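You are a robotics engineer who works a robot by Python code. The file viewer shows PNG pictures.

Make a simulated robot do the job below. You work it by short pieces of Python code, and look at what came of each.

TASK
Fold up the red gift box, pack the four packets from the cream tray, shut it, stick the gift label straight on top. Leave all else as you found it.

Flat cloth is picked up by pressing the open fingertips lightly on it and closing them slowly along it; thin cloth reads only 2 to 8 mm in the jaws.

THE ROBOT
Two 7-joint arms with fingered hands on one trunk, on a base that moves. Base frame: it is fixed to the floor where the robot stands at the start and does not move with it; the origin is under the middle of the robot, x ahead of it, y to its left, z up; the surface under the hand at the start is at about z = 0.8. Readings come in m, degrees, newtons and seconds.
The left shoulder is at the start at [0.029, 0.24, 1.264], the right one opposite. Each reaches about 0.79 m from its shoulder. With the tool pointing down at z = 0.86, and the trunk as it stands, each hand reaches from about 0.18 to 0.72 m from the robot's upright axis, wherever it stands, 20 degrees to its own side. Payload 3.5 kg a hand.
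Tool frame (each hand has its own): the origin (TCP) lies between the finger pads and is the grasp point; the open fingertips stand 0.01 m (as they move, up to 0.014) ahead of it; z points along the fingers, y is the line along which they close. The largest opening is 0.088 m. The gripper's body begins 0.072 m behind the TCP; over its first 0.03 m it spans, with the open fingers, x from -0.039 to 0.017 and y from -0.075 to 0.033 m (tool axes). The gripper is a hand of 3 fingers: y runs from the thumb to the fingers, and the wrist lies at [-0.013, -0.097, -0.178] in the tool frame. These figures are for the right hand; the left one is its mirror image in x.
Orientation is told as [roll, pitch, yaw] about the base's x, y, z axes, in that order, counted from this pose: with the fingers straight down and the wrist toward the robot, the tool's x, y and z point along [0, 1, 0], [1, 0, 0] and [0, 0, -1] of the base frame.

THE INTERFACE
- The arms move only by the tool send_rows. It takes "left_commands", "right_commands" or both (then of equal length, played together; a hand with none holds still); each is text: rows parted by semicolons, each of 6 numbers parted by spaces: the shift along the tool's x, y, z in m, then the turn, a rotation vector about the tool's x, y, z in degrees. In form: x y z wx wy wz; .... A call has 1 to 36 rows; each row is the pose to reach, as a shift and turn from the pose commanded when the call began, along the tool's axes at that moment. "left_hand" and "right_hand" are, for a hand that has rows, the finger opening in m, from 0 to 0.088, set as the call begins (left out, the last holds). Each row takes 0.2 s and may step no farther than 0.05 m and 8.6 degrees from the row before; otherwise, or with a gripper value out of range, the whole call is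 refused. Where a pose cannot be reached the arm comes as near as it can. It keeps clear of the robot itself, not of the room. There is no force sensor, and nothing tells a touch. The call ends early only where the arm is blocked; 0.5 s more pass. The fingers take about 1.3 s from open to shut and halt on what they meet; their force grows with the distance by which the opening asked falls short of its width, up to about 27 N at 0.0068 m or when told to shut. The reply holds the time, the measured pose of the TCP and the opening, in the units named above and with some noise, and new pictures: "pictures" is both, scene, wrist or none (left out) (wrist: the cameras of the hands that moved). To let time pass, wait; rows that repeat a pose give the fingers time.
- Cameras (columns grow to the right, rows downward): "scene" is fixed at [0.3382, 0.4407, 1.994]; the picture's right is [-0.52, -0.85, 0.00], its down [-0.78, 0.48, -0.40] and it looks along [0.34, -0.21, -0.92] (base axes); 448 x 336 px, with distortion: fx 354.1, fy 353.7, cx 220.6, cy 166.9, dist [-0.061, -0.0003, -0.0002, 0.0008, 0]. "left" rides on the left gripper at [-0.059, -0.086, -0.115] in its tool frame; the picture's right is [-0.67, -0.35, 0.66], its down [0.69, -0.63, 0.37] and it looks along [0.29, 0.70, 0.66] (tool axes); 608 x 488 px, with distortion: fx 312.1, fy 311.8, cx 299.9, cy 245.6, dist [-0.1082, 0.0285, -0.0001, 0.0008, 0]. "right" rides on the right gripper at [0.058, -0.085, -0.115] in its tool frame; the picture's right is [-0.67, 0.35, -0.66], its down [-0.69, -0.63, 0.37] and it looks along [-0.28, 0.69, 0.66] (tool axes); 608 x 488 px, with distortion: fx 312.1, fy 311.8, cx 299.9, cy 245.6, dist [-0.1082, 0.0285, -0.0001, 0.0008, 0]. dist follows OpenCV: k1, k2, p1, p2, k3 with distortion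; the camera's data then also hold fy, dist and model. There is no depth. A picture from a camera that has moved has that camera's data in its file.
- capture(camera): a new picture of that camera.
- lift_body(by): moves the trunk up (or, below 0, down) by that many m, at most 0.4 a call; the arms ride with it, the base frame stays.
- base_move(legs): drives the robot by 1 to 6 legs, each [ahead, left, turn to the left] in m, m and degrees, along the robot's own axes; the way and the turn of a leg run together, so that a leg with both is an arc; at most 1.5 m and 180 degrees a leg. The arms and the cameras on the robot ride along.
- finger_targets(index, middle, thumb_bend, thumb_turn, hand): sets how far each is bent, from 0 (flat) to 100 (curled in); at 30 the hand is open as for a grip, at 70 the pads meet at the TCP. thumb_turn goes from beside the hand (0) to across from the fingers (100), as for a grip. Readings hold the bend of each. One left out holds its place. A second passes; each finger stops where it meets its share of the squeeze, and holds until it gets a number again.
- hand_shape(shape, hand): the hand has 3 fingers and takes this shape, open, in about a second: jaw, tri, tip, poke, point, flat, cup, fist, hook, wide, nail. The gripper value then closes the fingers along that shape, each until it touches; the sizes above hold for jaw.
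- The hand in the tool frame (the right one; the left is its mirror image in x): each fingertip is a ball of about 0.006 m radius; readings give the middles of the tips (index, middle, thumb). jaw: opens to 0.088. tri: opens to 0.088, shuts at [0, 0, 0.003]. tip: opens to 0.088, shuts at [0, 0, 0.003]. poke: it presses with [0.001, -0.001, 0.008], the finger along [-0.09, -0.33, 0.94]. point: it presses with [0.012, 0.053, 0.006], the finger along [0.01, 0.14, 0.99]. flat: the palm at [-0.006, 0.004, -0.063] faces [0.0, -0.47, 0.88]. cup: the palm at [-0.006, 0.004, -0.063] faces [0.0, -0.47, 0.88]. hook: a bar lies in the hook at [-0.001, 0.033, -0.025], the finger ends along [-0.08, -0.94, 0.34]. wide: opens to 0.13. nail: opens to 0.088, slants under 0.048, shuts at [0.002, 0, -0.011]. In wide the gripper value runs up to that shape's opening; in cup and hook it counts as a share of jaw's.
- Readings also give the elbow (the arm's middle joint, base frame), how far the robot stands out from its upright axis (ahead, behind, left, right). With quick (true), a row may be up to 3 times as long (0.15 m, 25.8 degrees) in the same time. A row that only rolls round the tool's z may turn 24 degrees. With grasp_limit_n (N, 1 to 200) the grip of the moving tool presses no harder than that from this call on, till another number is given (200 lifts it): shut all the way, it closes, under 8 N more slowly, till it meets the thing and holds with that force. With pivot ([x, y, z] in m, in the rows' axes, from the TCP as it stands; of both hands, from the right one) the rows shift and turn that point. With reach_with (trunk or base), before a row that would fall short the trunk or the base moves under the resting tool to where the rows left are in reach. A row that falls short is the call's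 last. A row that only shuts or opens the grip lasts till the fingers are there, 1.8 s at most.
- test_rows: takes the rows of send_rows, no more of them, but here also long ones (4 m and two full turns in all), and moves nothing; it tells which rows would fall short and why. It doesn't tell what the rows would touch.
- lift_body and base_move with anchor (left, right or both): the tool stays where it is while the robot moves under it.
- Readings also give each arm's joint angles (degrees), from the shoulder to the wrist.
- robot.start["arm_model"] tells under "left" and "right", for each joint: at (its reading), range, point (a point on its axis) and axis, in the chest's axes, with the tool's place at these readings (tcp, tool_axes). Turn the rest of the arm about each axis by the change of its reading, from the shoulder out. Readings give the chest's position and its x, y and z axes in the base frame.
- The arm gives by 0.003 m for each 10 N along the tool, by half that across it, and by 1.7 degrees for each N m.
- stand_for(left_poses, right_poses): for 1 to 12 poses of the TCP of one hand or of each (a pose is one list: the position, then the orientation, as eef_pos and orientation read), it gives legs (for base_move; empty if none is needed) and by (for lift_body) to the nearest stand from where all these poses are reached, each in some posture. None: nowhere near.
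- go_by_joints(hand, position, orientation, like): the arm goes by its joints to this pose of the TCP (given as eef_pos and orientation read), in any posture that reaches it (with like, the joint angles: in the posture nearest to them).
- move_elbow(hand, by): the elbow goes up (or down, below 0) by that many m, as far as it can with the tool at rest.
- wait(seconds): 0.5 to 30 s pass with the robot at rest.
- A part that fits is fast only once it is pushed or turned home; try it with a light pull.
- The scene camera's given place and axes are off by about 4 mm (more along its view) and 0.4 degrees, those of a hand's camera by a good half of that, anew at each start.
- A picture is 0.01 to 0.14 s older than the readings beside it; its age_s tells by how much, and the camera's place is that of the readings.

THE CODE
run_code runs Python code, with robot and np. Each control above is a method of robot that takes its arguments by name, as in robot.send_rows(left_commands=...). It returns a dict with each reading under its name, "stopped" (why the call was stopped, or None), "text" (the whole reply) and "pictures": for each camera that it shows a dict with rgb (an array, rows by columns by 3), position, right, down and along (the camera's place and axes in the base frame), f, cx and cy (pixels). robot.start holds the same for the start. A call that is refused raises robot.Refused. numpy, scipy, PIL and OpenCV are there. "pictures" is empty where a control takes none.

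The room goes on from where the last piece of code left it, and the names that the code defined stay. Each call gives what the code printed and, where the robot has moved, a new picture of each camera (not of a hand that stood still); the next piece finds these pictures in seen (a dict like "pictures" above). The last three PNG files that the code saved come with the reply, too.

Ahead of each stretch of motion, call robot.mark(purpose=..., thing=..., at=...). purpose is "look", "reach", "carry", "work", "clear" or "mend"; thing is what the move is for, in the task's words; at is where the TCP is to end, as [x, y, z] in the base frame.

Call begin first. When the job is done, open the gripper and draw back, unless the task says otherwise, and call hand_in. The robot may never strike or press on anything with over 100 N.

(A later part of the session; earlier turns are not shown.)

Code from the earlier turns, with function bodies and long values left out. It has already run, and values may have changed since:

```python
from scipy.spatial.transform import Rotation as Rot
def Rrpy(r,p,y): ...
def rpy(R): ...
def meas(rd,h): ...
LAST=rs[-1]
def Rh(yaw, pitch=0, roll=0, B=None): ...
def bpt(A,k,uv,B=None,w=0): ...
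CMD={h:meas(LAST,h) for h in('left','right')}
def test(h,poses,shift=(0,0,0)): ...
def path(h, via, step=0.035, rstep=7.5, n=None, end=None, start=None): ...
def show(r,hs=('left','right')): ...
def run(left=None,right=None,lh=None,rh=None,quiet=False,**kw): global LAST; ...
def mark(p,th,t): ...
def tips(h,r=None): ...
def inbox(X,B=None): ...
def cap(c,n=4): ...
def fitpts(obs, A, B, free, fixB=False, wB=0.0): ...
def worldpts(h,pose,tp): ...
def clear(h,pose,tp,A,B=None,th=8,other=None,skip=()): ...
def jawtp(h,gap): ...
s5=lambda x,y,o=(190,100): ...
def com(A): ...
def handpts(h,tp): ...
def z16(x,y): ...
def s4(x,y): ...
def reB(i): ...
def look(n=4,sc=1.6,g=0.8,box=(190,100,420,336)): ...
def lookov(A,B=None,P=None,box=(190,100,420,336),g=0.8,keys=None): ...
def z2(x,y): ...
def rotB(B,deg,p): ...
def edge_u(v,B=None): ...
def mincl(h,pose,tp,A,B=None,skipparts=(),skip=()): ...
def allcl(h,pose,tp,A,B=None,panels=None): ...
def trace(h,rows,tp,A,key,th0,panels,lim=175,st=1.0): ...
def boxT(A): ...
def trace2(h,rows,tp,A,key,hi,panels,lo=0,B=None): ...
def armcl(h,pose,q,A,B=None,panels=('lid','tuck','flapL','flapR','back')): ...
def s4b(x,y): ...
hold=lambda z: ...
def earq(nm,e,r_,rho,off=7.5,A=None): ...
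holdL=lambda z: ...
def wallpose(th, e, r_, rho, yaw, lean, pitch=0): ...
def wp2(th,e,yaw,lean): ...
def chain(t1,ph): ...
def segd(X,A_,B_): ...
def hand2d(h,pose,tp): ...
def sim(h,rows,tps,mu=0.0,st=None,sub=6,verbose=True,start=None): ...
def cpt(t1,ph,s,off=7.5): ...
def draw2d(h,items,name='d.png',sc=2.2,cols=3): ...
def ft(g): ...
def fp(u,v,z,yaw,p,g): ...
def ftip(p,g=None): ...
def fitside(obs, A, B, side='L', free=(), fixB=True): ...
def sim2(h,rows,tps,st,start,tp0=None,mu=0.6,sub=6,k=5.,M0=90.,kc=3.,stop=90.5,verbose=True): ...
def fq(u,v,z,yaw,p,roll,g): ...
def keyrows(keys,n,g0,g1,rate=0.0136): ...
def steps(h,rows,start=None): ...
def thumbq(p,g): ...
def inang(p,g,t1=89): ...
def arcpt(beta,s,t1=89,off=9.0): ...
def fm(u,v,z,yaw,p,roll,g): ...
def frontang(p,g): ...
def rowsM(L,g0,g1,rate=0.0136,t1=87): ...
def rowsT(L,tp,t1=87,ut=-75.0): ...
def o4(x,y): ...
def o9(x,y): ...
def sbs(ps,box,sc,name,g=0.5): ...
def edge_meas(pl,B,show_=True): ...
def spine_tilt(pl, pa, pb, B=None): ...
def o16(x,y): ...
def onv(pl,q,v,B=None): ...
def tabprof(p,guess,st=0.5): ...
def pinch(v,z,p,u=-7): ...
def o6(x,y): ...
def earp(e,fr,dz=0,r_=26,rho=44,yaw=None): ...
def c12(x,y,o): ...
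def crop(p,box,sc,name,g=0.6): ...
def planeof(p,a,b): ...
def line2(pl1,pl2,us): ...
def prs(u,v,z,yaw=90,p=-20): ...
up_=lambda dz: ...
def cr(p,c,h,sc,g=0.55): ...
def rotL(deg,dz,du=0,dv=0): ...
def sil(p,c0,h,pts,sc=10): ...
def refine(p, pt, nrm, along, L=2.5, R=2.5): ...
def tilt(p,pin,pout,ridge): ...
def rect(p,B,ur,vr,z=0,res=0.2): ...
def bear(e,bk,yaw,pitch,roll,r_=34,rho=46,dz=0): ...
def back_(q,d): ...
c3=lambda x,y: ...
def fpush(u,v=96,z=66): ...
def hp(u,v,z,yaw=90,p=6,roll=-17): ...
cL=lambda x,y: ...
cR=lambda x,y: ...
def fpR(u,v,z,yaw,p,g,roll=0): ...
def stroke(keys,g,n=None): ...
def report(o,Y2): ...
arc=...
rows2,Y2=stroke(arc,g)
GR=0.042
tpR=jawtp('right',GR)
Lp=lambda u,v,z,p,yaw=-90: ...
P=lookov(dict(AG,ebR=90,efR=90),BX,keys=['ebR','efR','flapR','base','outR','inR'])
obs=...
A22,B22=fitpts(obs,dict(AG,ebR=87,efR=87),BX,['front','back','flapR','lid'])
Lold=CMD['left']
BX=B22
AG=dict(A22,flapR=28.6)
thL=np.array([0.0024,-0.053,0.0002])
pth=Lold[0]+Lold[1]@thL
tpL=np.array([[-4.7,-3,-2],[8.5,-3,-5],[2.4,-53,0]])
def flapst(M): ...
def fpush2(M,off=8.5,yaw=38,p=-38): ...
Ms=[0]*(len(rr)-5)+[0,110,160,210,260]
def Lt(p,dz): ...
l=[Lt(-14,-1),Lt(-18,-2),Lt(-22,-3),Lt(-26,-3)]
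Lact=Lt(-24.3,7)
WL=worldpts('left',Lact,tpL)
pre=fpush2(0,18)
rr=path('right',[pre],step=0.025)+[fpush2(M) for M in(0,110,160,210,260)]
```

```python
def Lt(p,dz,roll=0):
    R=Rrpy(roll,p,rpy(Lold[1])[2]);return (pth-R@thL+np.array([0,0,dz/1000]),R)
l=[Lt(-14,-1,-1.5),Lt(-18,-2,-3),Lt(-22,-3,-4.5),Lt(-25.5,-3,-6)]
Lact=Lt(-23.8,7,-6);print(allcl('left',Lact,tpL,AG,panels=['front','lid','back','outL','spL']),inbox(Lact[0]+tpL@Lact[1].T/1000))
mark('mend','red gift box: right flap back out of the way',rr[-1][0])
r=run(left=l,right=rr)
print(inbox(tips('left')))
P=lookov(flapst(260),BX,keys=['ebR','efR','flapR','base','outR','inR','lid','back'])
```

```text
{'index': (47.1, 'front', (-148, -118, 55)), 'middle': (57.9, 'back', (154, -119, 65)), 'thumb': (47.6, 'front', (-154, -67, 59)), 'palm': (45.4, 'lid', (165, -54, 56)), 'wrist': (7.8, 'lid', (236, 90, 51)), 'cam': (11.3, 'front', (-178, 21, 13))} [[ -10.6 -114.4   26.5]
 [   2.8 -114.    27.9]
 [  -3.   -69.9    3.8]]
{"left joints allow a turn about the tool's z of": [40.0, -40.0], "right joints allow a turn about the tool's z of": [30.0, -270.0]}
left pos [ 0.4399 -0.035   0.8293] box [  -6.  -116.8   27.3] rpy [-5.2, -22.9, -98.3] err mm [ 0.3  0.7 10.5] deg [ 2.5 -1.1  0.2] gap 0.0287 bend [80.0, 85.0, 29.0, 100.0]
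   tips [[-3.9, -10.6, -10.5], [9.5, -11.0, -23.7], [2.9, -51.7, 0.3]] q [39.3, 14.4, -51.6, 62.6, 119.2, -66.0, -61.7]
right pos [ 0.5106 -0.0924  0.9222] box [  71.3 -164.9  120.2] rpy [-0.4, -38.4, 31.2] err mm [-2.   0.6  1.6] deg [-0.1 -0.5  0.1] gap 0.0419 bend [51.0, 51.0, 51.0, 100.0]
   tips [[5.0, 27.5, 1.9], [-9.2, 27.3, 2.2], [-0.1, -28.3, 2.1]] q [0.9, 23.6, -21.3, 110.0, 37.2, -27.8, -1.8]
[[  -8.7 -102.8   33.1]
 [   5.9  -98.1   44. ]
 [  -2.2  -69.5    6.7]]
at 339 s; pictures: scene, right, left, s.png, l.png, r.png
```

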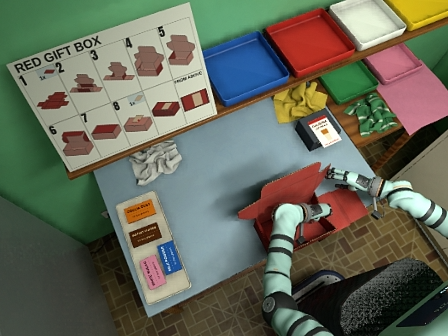

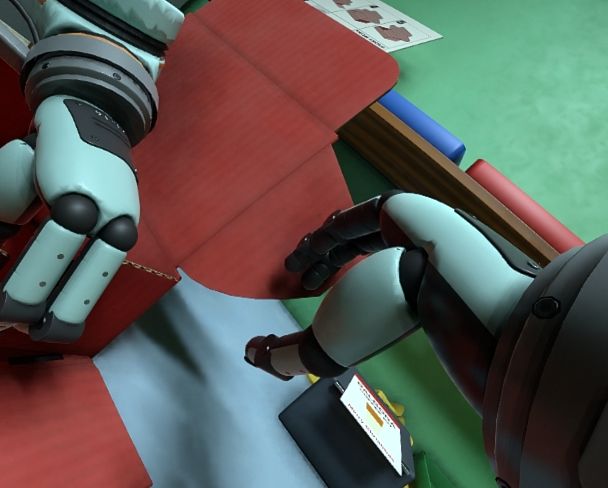

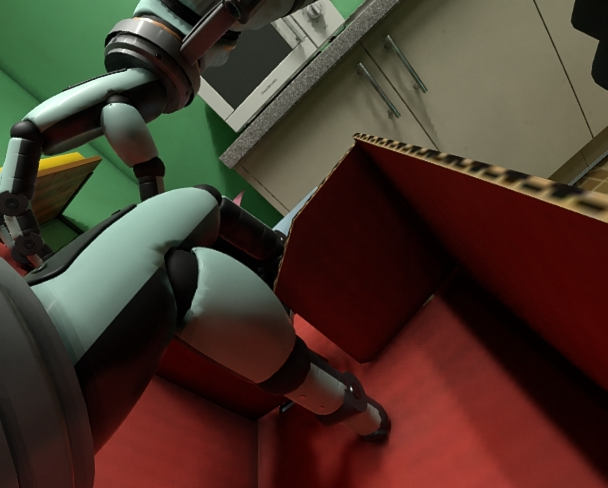

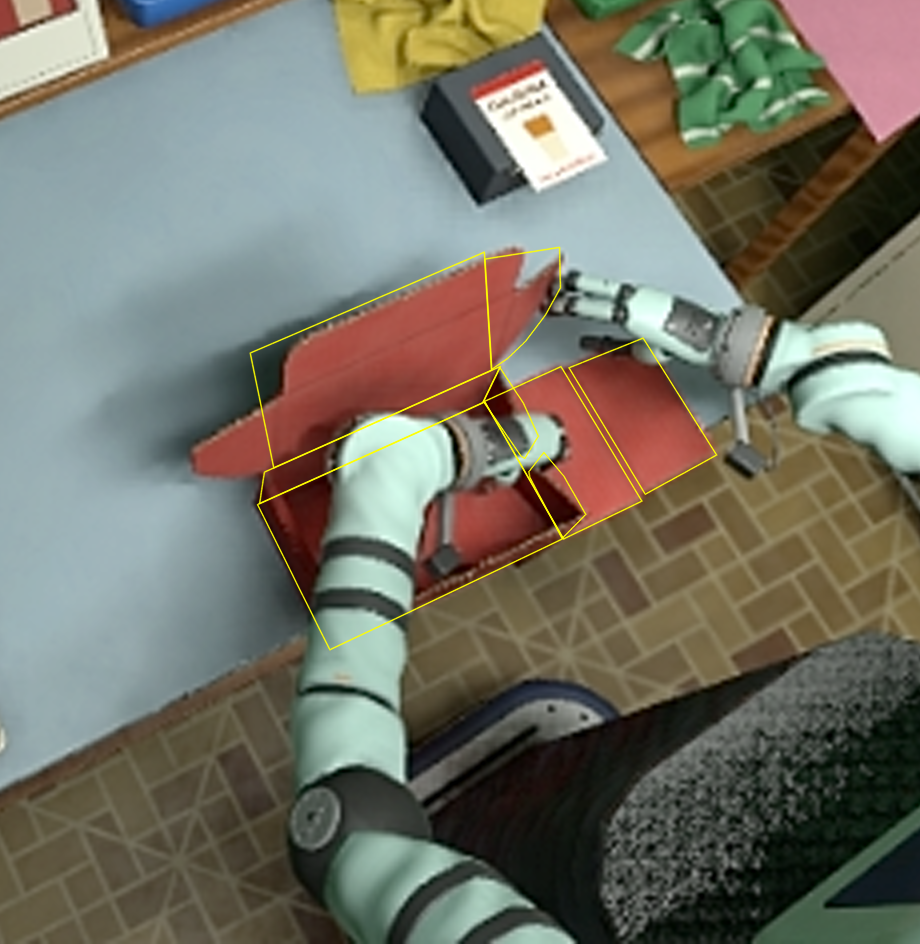

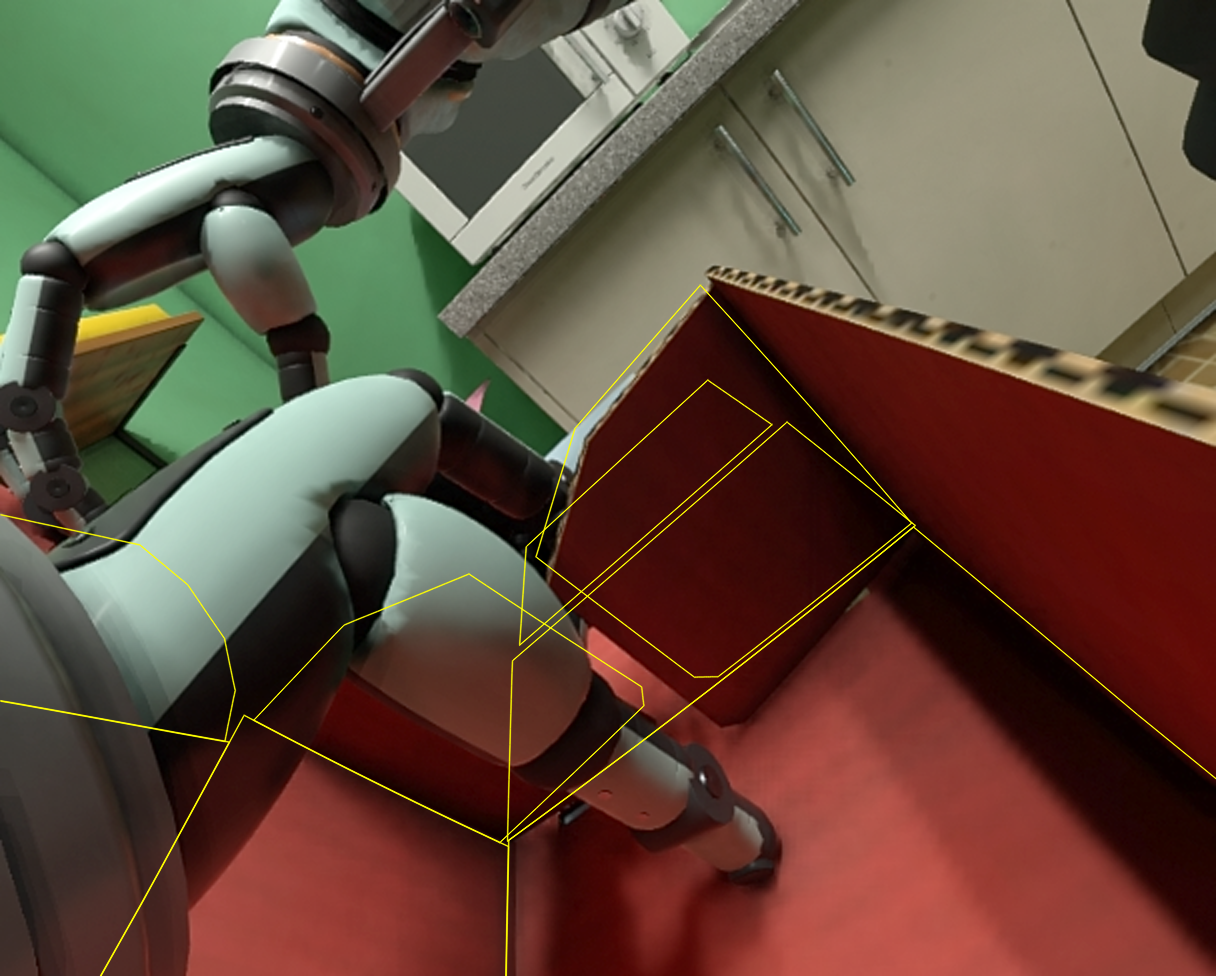

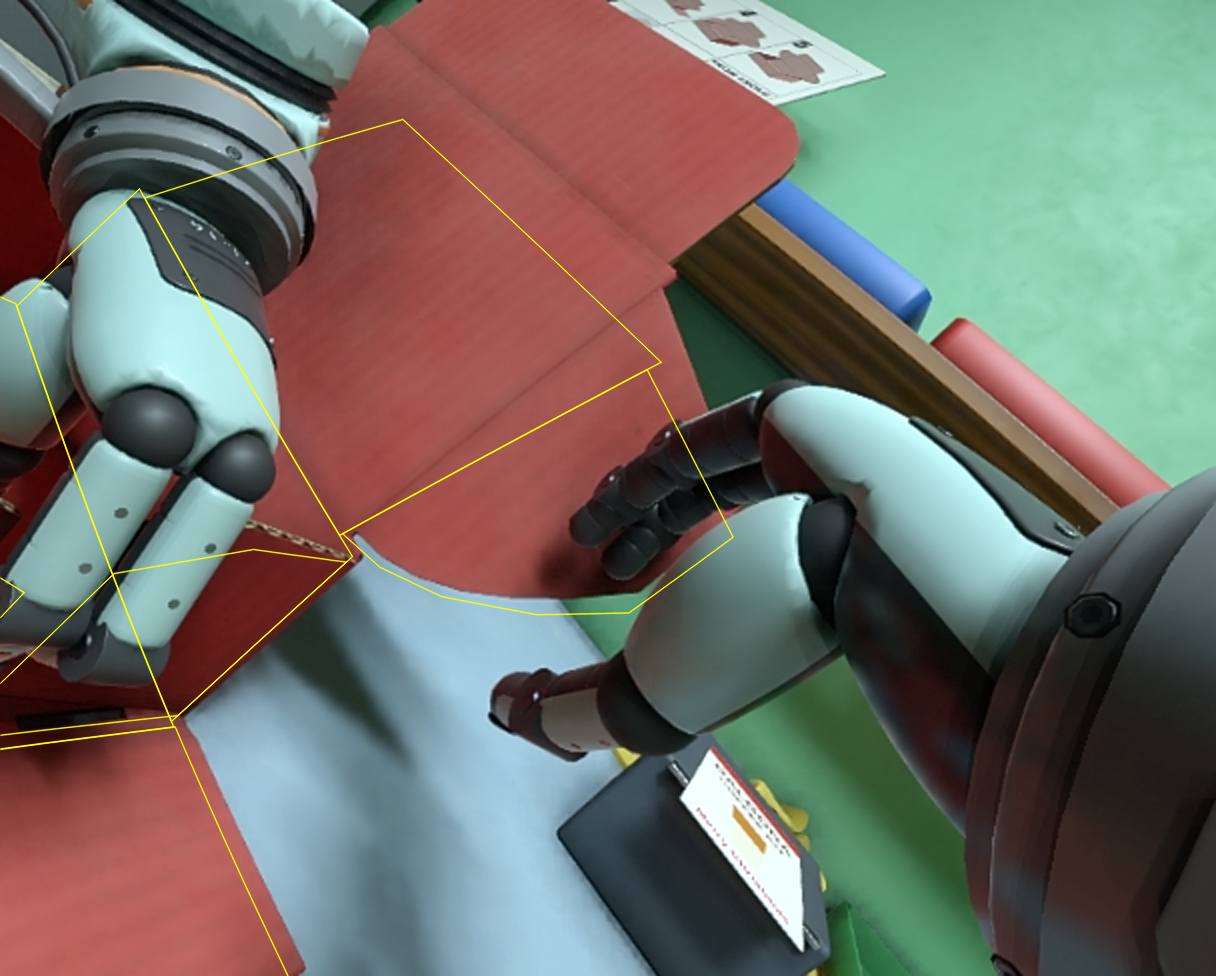

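```python
obs=[(P['right'],z2(358,560),'back',(146,-110.5)),(P['right'],z2(678,275),'lid',(274,-102)),(P['right'],z2(665,290),'flapR',(267,-102)),(P['right'],z2(700,390),'flapR',((267,-102),(245,-171))),(P['right'],z2(530,598),'flapR',((161,-136),(180,-156))),
(P['right'],z2(186,717),'base',(68,-112.5),1.25),(P['right'],z2(304,968),'outR',(68,-193),1.25),(P['scene'],s4(646,338),'inR',(60.5,-275)),(P['scene'],s4(717,455),'inR',(-60.5,-275)),(P['scene'],s4(521,249),'tuck',(340,-91)),(P['scene'],s4(560,262),'flapR',(245,-171)),(P['left'],z2(712,270),'front',(-146,-110.5)),(P['scene'],s4(333,648),'base',(-68,113))]
A23,B23=fitpts(obs,dict(AG,flapR=-20,lid=-4,ebR=100,efR=102),BX,['front','back','flapR','lid'])
print([round(edge_u(v,B23),1) for v in(-275,-245,-112,0,112)])
print(allcl('right',meas(LAST,'right'),tpR,A23,B23,panels=['flapR']))
```

```text
c [0.4608 0.0791] yaw -7.23 {'front': 89.5, 'back': 84.1, 'flapR': -18.6, 'lid': -2.5} res [0.1 2.6 3.9 0.8 1.9 3.2 3.5 2.3 0.9 0.2 7.5 2.3 2.8]
[np.float64(-34.2), np.float64(-35.3), np.float64(-39.7), np.float64(-43.5), np.float64(-47.3)]
{'index': (5.7, 'flapR', (205, -144, 12)), 'middle': (1.1, 'flapR', (206, -157, 8)), 'thumb': (42.7, 'flapR', (167, -165, 47)), 'palm': (48.4, 'flapR', (253, -173, 59)), 'wrist': (121.5, 'flapR', (261, -209, 121)), 'cam': (158.6, 'flapR', (232, -174, 167))}
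at 339 s; pictures: none, as the robot has not moved
```

```python
BX=B23;AG=dict(A23,flapR=-5,ebR=102,efR=104)
def fpush3(ph,lid=-4):
    X=bpt(dict(AG,flapR=ph,lid=lid),'flapR',[(206,-158)],BX,8.0)[0];R=Rh(38,-38);return (X-R@tpR[1]/1000,R)
push=[fpush3(-27),fpush3(-35,-5)]
print([inbox(q[0]+q[1]@tpR[1]/1000) for q in[CMD['right']]+push])
ent=[fpR(30,200,120,44,-40,GR),fpR(-52,284,48,52,-46,GR),fpR(-90,300,-10,46,-54,GR),fpR(-80,286,-43,44,-58,GR),fpR(-49,250,-44,44,-58,GR)]
way=path('right',ent,start=push[-1],step=0.035,end=0.01)
WL=worldpts('left',meas(LAST,'left'),np.array(LAST['left_fingertips'])*1000)
for q in way: print(inbox(q[0]+q[1]@np.array([-0.002,GR/2+0.006,0.003])),clear('right',q,tpR,AG,th=8,other=WL))
print(test('right',push+way))
```

```text
[array([  96.8, -157.1,  132.9]), array([ 103.9, -155.5,  132.8]), array([ 112. , -152.5,  130.9])]
[  79.  -164.7  129.4] [(-1, 'middle', 'flapR', (199, -170, 6)), (7, 'index', 'flapR', (198, -158, 14))]
[  51.3 -183.6  125. ] []
[  25.2 -204.2  118.5] []
[   3.5 -226.9  106.6] []
[ -15.2 -249.4   90.1] []
[ -33.1 -269.7   70.3] []
[ -52.6 -284.3   47.3] []
[ -74.  -293.    23.4] []
[ -89.4 -299.5   -4.5] []
[ -85.5 -293.6  -35.1] []
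[ -69.9 -273.6  -43.7] []
[ -57.3 -259.3  -44. ] [(1, 'middle', 'inR', (-63, -275, -11))]
[ -49. -250.  -44.] [(0, 'middle', 'inR', (-63, -274, -10)), (3, 'middle', 'table')]
['every row is in reach']
at 339 s; pictures: scene
```

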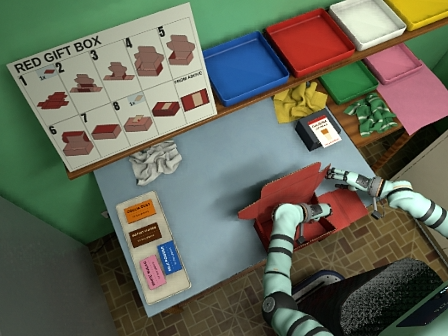

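```python
ent=[fpR(30,200,120,44,-40,GR),fpR(-52,284,48,52,-46,GR),fpR(-92,296,-10,46,-54,GR),fpR(-84,274,-45,44,-58,GR),fpR(-51,238,-46,44,-58,GR)]
back1=fpush3(-12)
way=path('right',ent,start=back1,step=0.035,end=0.01)
print([clear('right',q,tpR,AG,th=5,other=WL) for q in way])
r=run(right=push,quiet=True)
Pp=cap('right',2)
mark('reach','red gift box: right side panel',way[-1][0])
r=run(right=[back1]+way)
P=lookov(AG,BX,keys=['ebR','efR','flapR','base','outR','inR','lid','back'])
```

```text
[[], [], [], [], [], [], [], [], [], [], [], [(3, 'middle', 'inR', (-65, -262, -13))], [(2, 'middle', 'inR', (-61, -258, -13)), (4, 'middle', 'table')]]
{"right joints allow a turn about the tool's z of": [30.0, -270.0]}
{"right joints allow a turn about the tool's z of": [30.0, -310.0]}
right pos [ 0.3669 -0.1584  0.7319] box [ -63.3 -247.5  -70.1] rpy [-0.5, -58.3, 36.9] err mm [ 1.3  0.7 -2.8] deg [-0.  -0.4 -0.3] gap 0.042 bend [51.0, 51.0, 51.0, 100.0]
   tips [[5.0, 27.5, 1.9], [-9.7, 27.2, 2.9], [-0.1, -28.3, 2.1]] q [0.9, 32.7, -55.8, 58.2, 7.9, 72.7, -18.7]
at 343 s; pictures: scene, right, s.png, l.png, r.png
```

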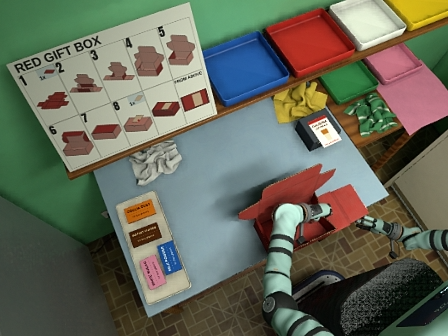

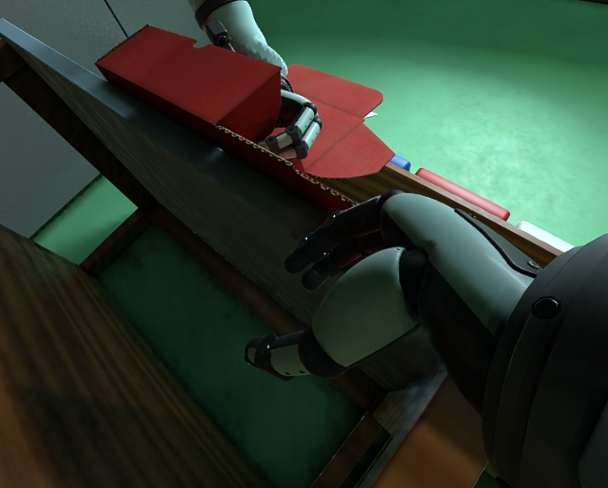

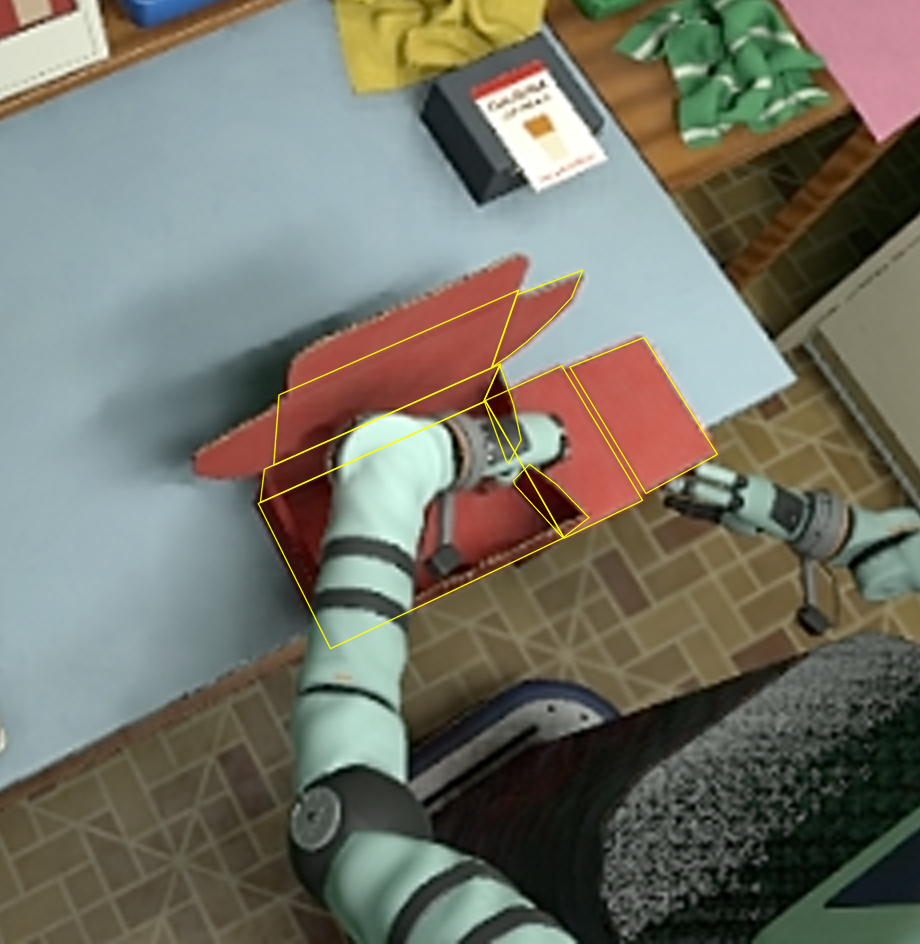

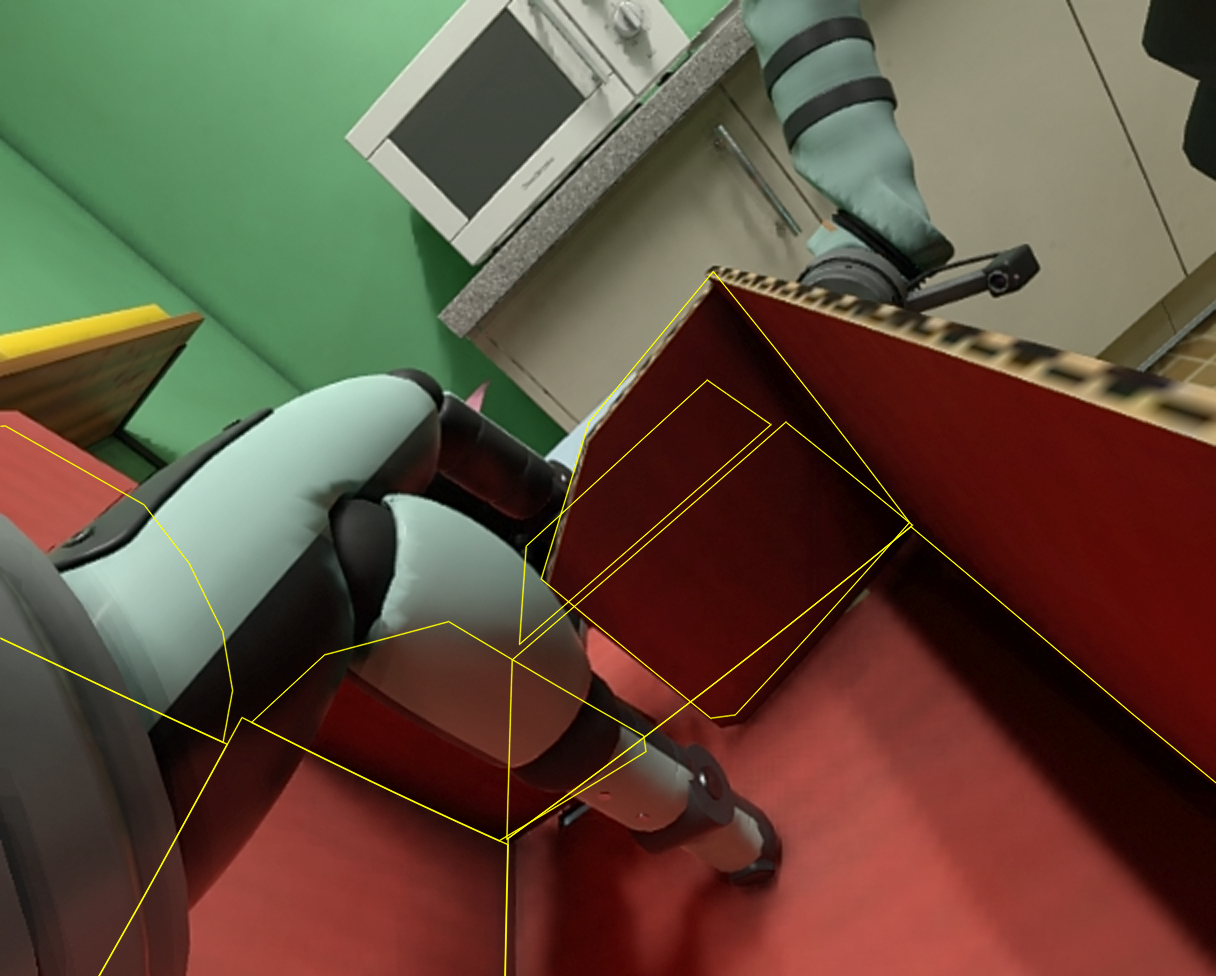

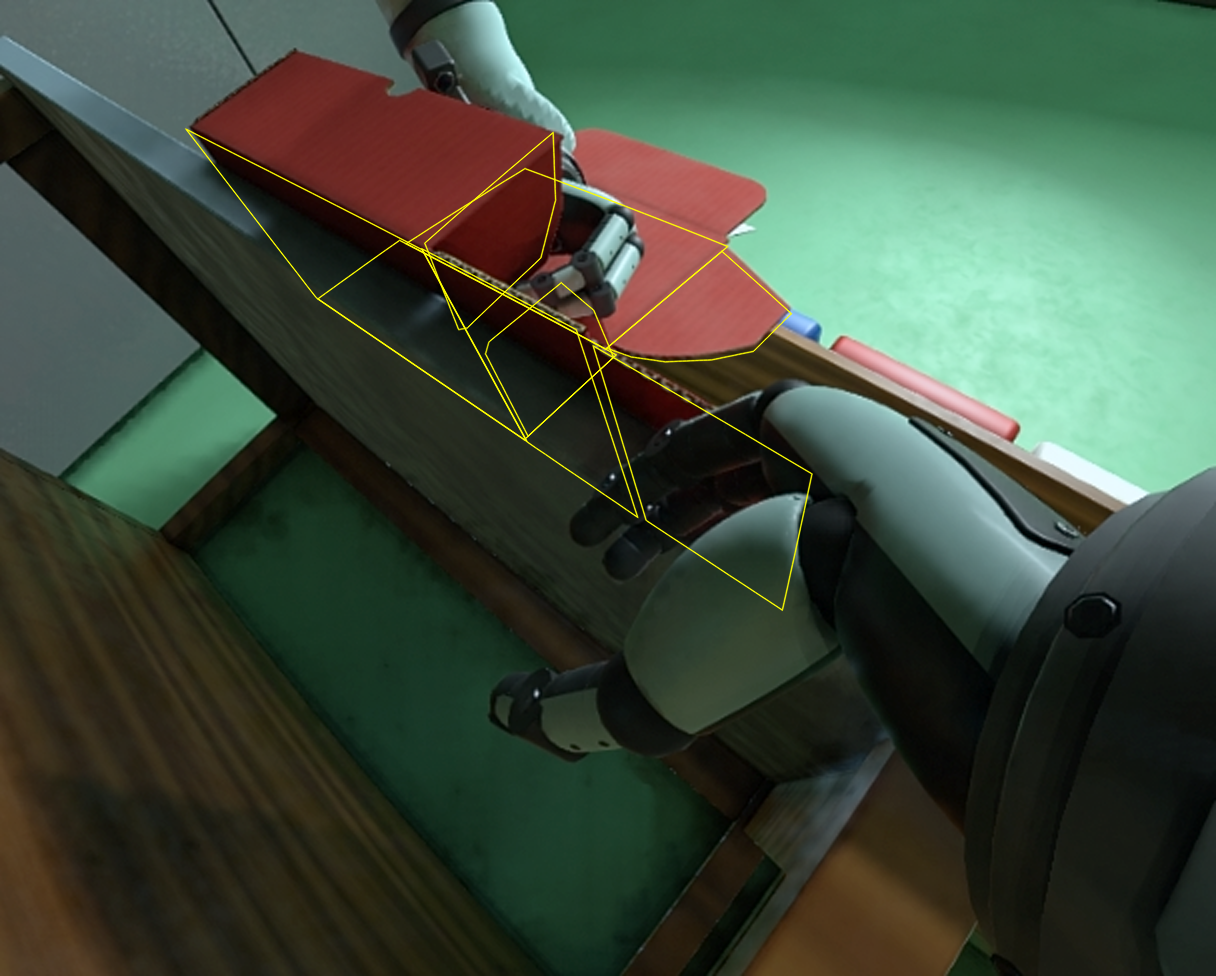

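```python
lift=[(-51,238,-46,44,-58),(-51,237,-15,48,-57),(-49,236,6,54,-56),(-39,233,35,62,-55),(-29,225,64,69,-54),(-21,200,99,78,-52),(-12,172,114,84,-50)]
rows,Y=stroke(lift,GR)
st,o=sim2('right',rows,[tpR]*len(rows),(0,0),CMD['right'],k=3.8,M0=68,verbose=False)
for (q,_,t1,ph),y in zip(o,Y): print(y.round(),round(t1),round(ph),clear('right',q,tpR,AG,th=8,other=WL,skip=('outR','inR','spR')))
print(test('right',rows+rows2))
```

```text
[-51. 238. -30.  45. -58.] 5 1 [(4, 'middle', 'table')]
[-51. 237. -14.  48. -57.] 11 2 [(4, 'middle', 'table')]
[-50. 236.   2.  53. -56.] 17 3 [(3, 'middle', 'table')]
[-46. 235.  17.  57. -56.] 22 5 []
[-40. 233.  32.  61. -55.] 26 7 []
[-35. 231.  47.  65. -55.] 30 10 []
[-30. 226.  61.  68. -54.] 33 14 []
[-26. 219.  75.  72. -53.] 37 18 []
[-24. 210.  89.  75. -53.] 40 22 []
[-21. 199. 100.  78. -52.] 44 26 []
[-17. 187. 108.  81. -51.] 50 27 []
[-12. 172. 114.  84. -50.] 56 30 []
['every row is in reach']
at 343 s; pictures: scene
```

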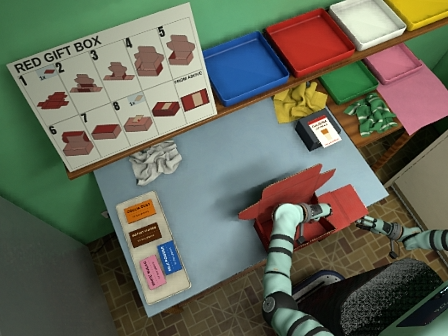

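```python
lift=[(-51,238,-46,44,-58),(-53.5,237,-28,46,-58),(-53,237,-10,49,-57),(-50,236,8,54,-56),(-39,233,35,62,-55),(-29,225,64,69,-54),(-21,200,99,78,-52),(-12,172,114,84,-50)]
rows,Y=stroke(lift,GR,n=11)
print(steps('right',rows))
mark('work','red gift box: right side wall',rows[-1][0])
r=run(right=rows)
show(r,['left'])
P=lookov(dict(AG,outR=56,spR=15,inR=15),BX,keys=['ebR','efR','flapR','base','outR','inR','lid','back'])
```

```text
(array([17., 18., 18., 18., 18., 18., 17., 18., 17., 17., 18.]), array([1.9, 3. , 4.8, 4.9, 4.6, 3.9, 3.8, 3.7, 3.6, 3.4, 3.3]))
{"right joints allow a turn about the tool's z of": [150.0, -200.0]}
right pos [ 0.4195 -0.1084  0.8973] box [ -17.4 -191.2   95.3] rpy [-0.6, -49.9, 77.2] err mm [-1.3  0.3  0.1] deg [-0.2 -0.4 -0. ] gap 0.0424 bend [51.0, 51.0, 51.0, 100.0]
   tips [[5.0, 27.5, 1.9], [-9.7, 27.2, 2.9], [-0.1, -28.3, 2.1]] q [32.7, 59.8, -74.9, 90.8, -1.5, 52.1, 20.5]
left pos [ 0.4401 -0.0354  0.8293] box [  -6.1 -116.2   27.3] rpy [-5.1, -22.9, -98.3] err mm [ 0.5  0.3 10.5] deg [ 2.5 -1.2  0.2] gap 0.0291 bend [80.0, 86.0, 30.0, 100.0]
   tips [[-3.9, -10.6, -10.5], [9.5, -11.0, -23.7], [2.9, -51.7, 0.3]] q [39.3, 14.4, -51.6, 62.8, 119.1, -65.8, -61.7]
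at 346 s; pictures: scene, right, s.png, l.png, r.png
```

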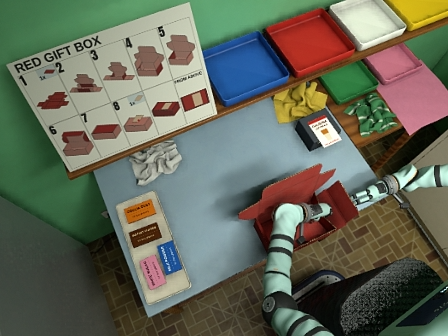

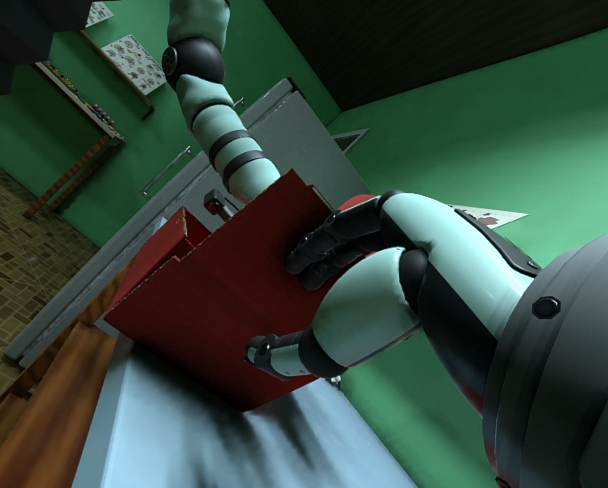

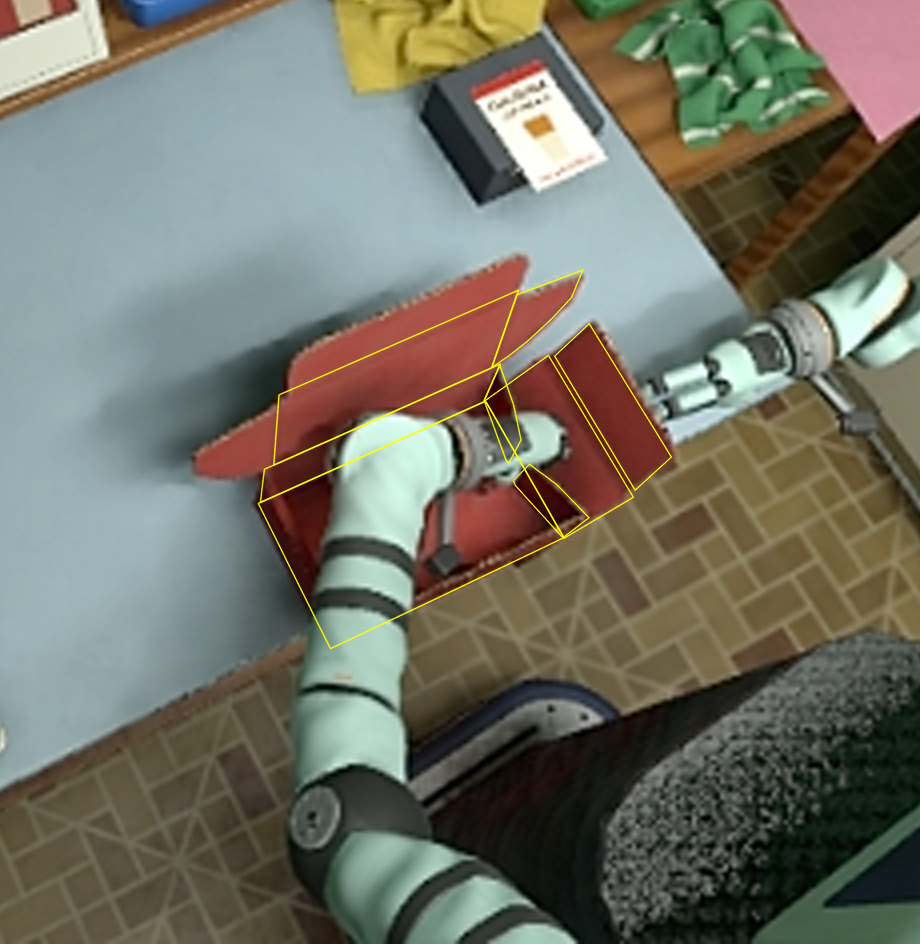

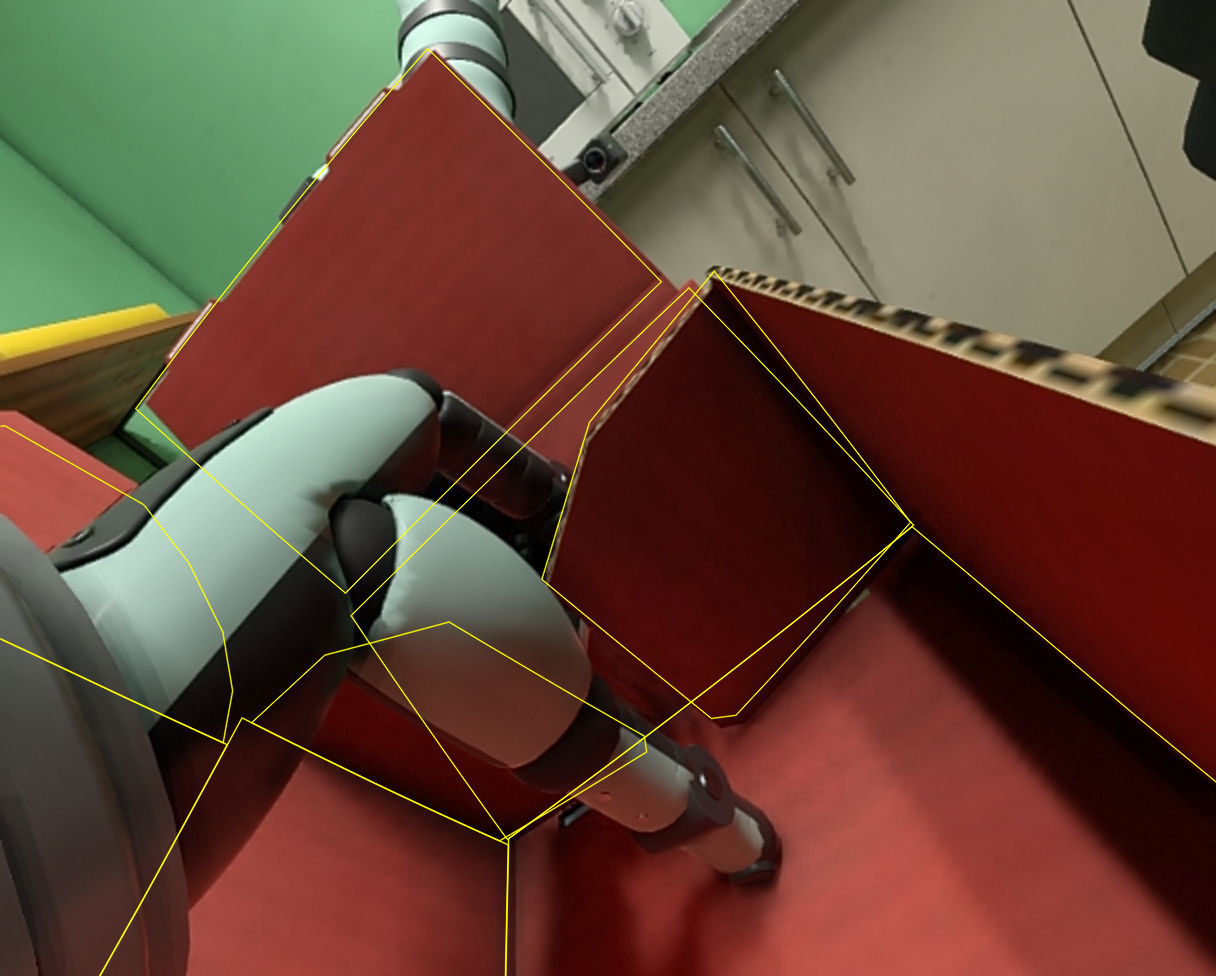

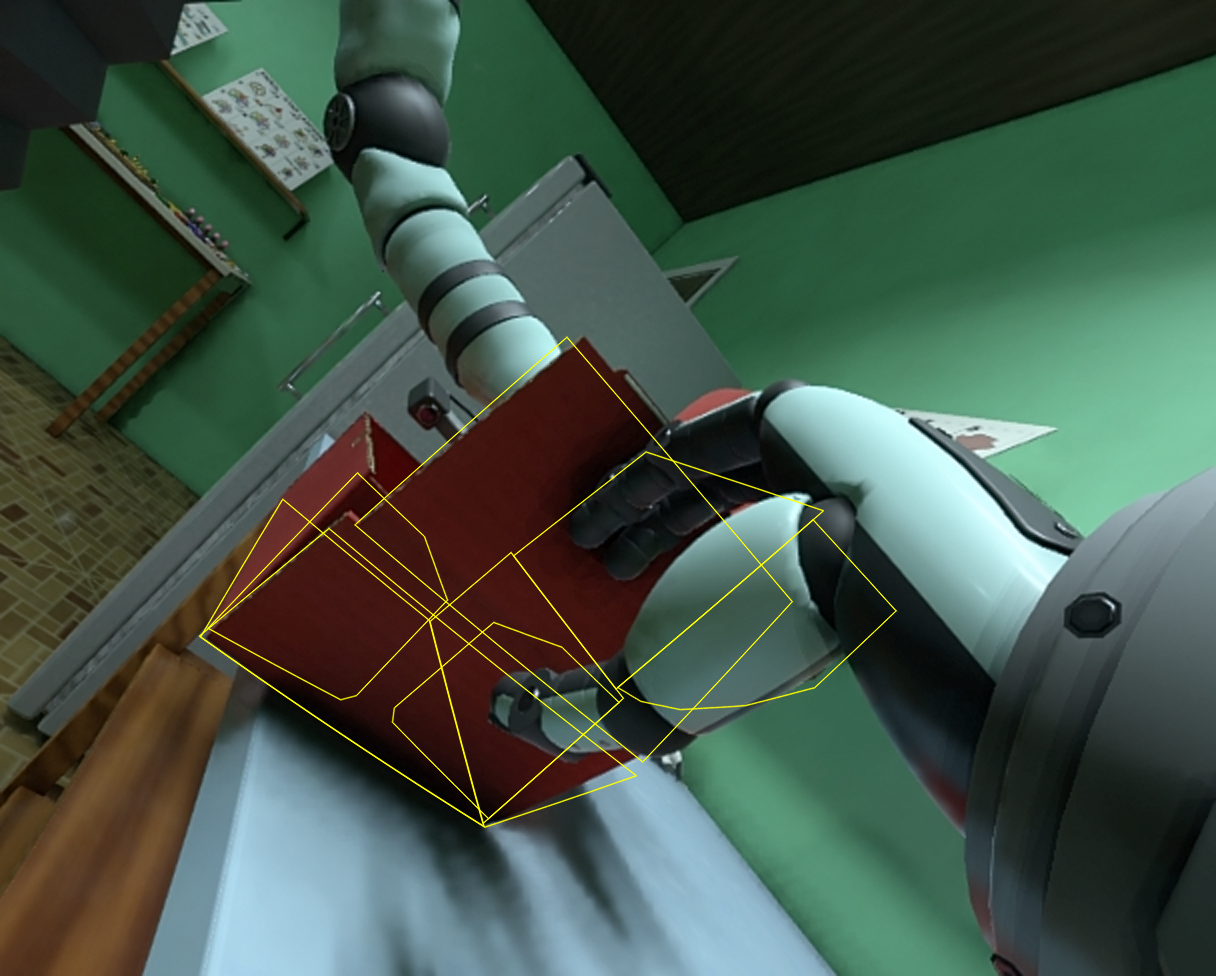

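```python
import time, inspect
AG.update(outR=56,spR=15,inR=15)
P=lookov(AG,BX)
for h in('left','right'):
    print(h,inbox(meas(LAST,h)[0]),rpy(meas(LAST,h)[1]),inbox(CMD[h][0]),inbox(tips(h)),LAST[h+'_joints'] if h+'_joints' in LAST else None)
print([k for k in LAST])
print(arc)
```

```text
left [  -6.1 -116.2   27.3] [ -5.1 -22.9 -98.3] [  -6.6 -116.6   16.8] [[  -8.8 -102.2   33.1]
 [   5.8  -97.5   44. ]
 [  -2.4  -68.9    6.7]] None
right [ -17.4 -191.2   95.3] [ -0.6 -49.9  77.2] [ -16.  -191.3   95.2] [[ -20.5 -171.6  115.1]
 [  -5.8 -172.6  114.3]
 [ -18.9 -207.8   72.3]] None
['stopped', 'text', 'clock', 'left_eef_pos', 'left_orientation', 'left_finger_gap', 'left_shape', 'left_bend', 'left_fingertips', 'left_joint angles', 'left_elbow', 'right_eef_pos', 'right_orientation', 'right_finger_gap', 'right_shape', 'right_bend', 'right_fingertips', 'right_joint angles', 'right_elbow', "right joints allow a turn about the tool's z of", 'trunk travel left (down, up)', 'robot x, y, heading', 'stands out', 'chest position', 'chest axes', 'pictures']
[(-12, 172, 114, 84, -50), (-6, 142, 127, 89, -48), (-2, 116, 128, 90, -44), (0, 97, 117, 90, -41), (2, 85, 101, 90, -35), (4, 75, 84, 90, -26), (4, 71, 64, 90, -15), (4, 71, 45, 90, -4), (4, 75, 31, 90, 4), (4, 83, 26, 90, 10), (4, 87, 25, 90, 12)]
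at 346 s; pictures: s.png, l.png, r.png
```

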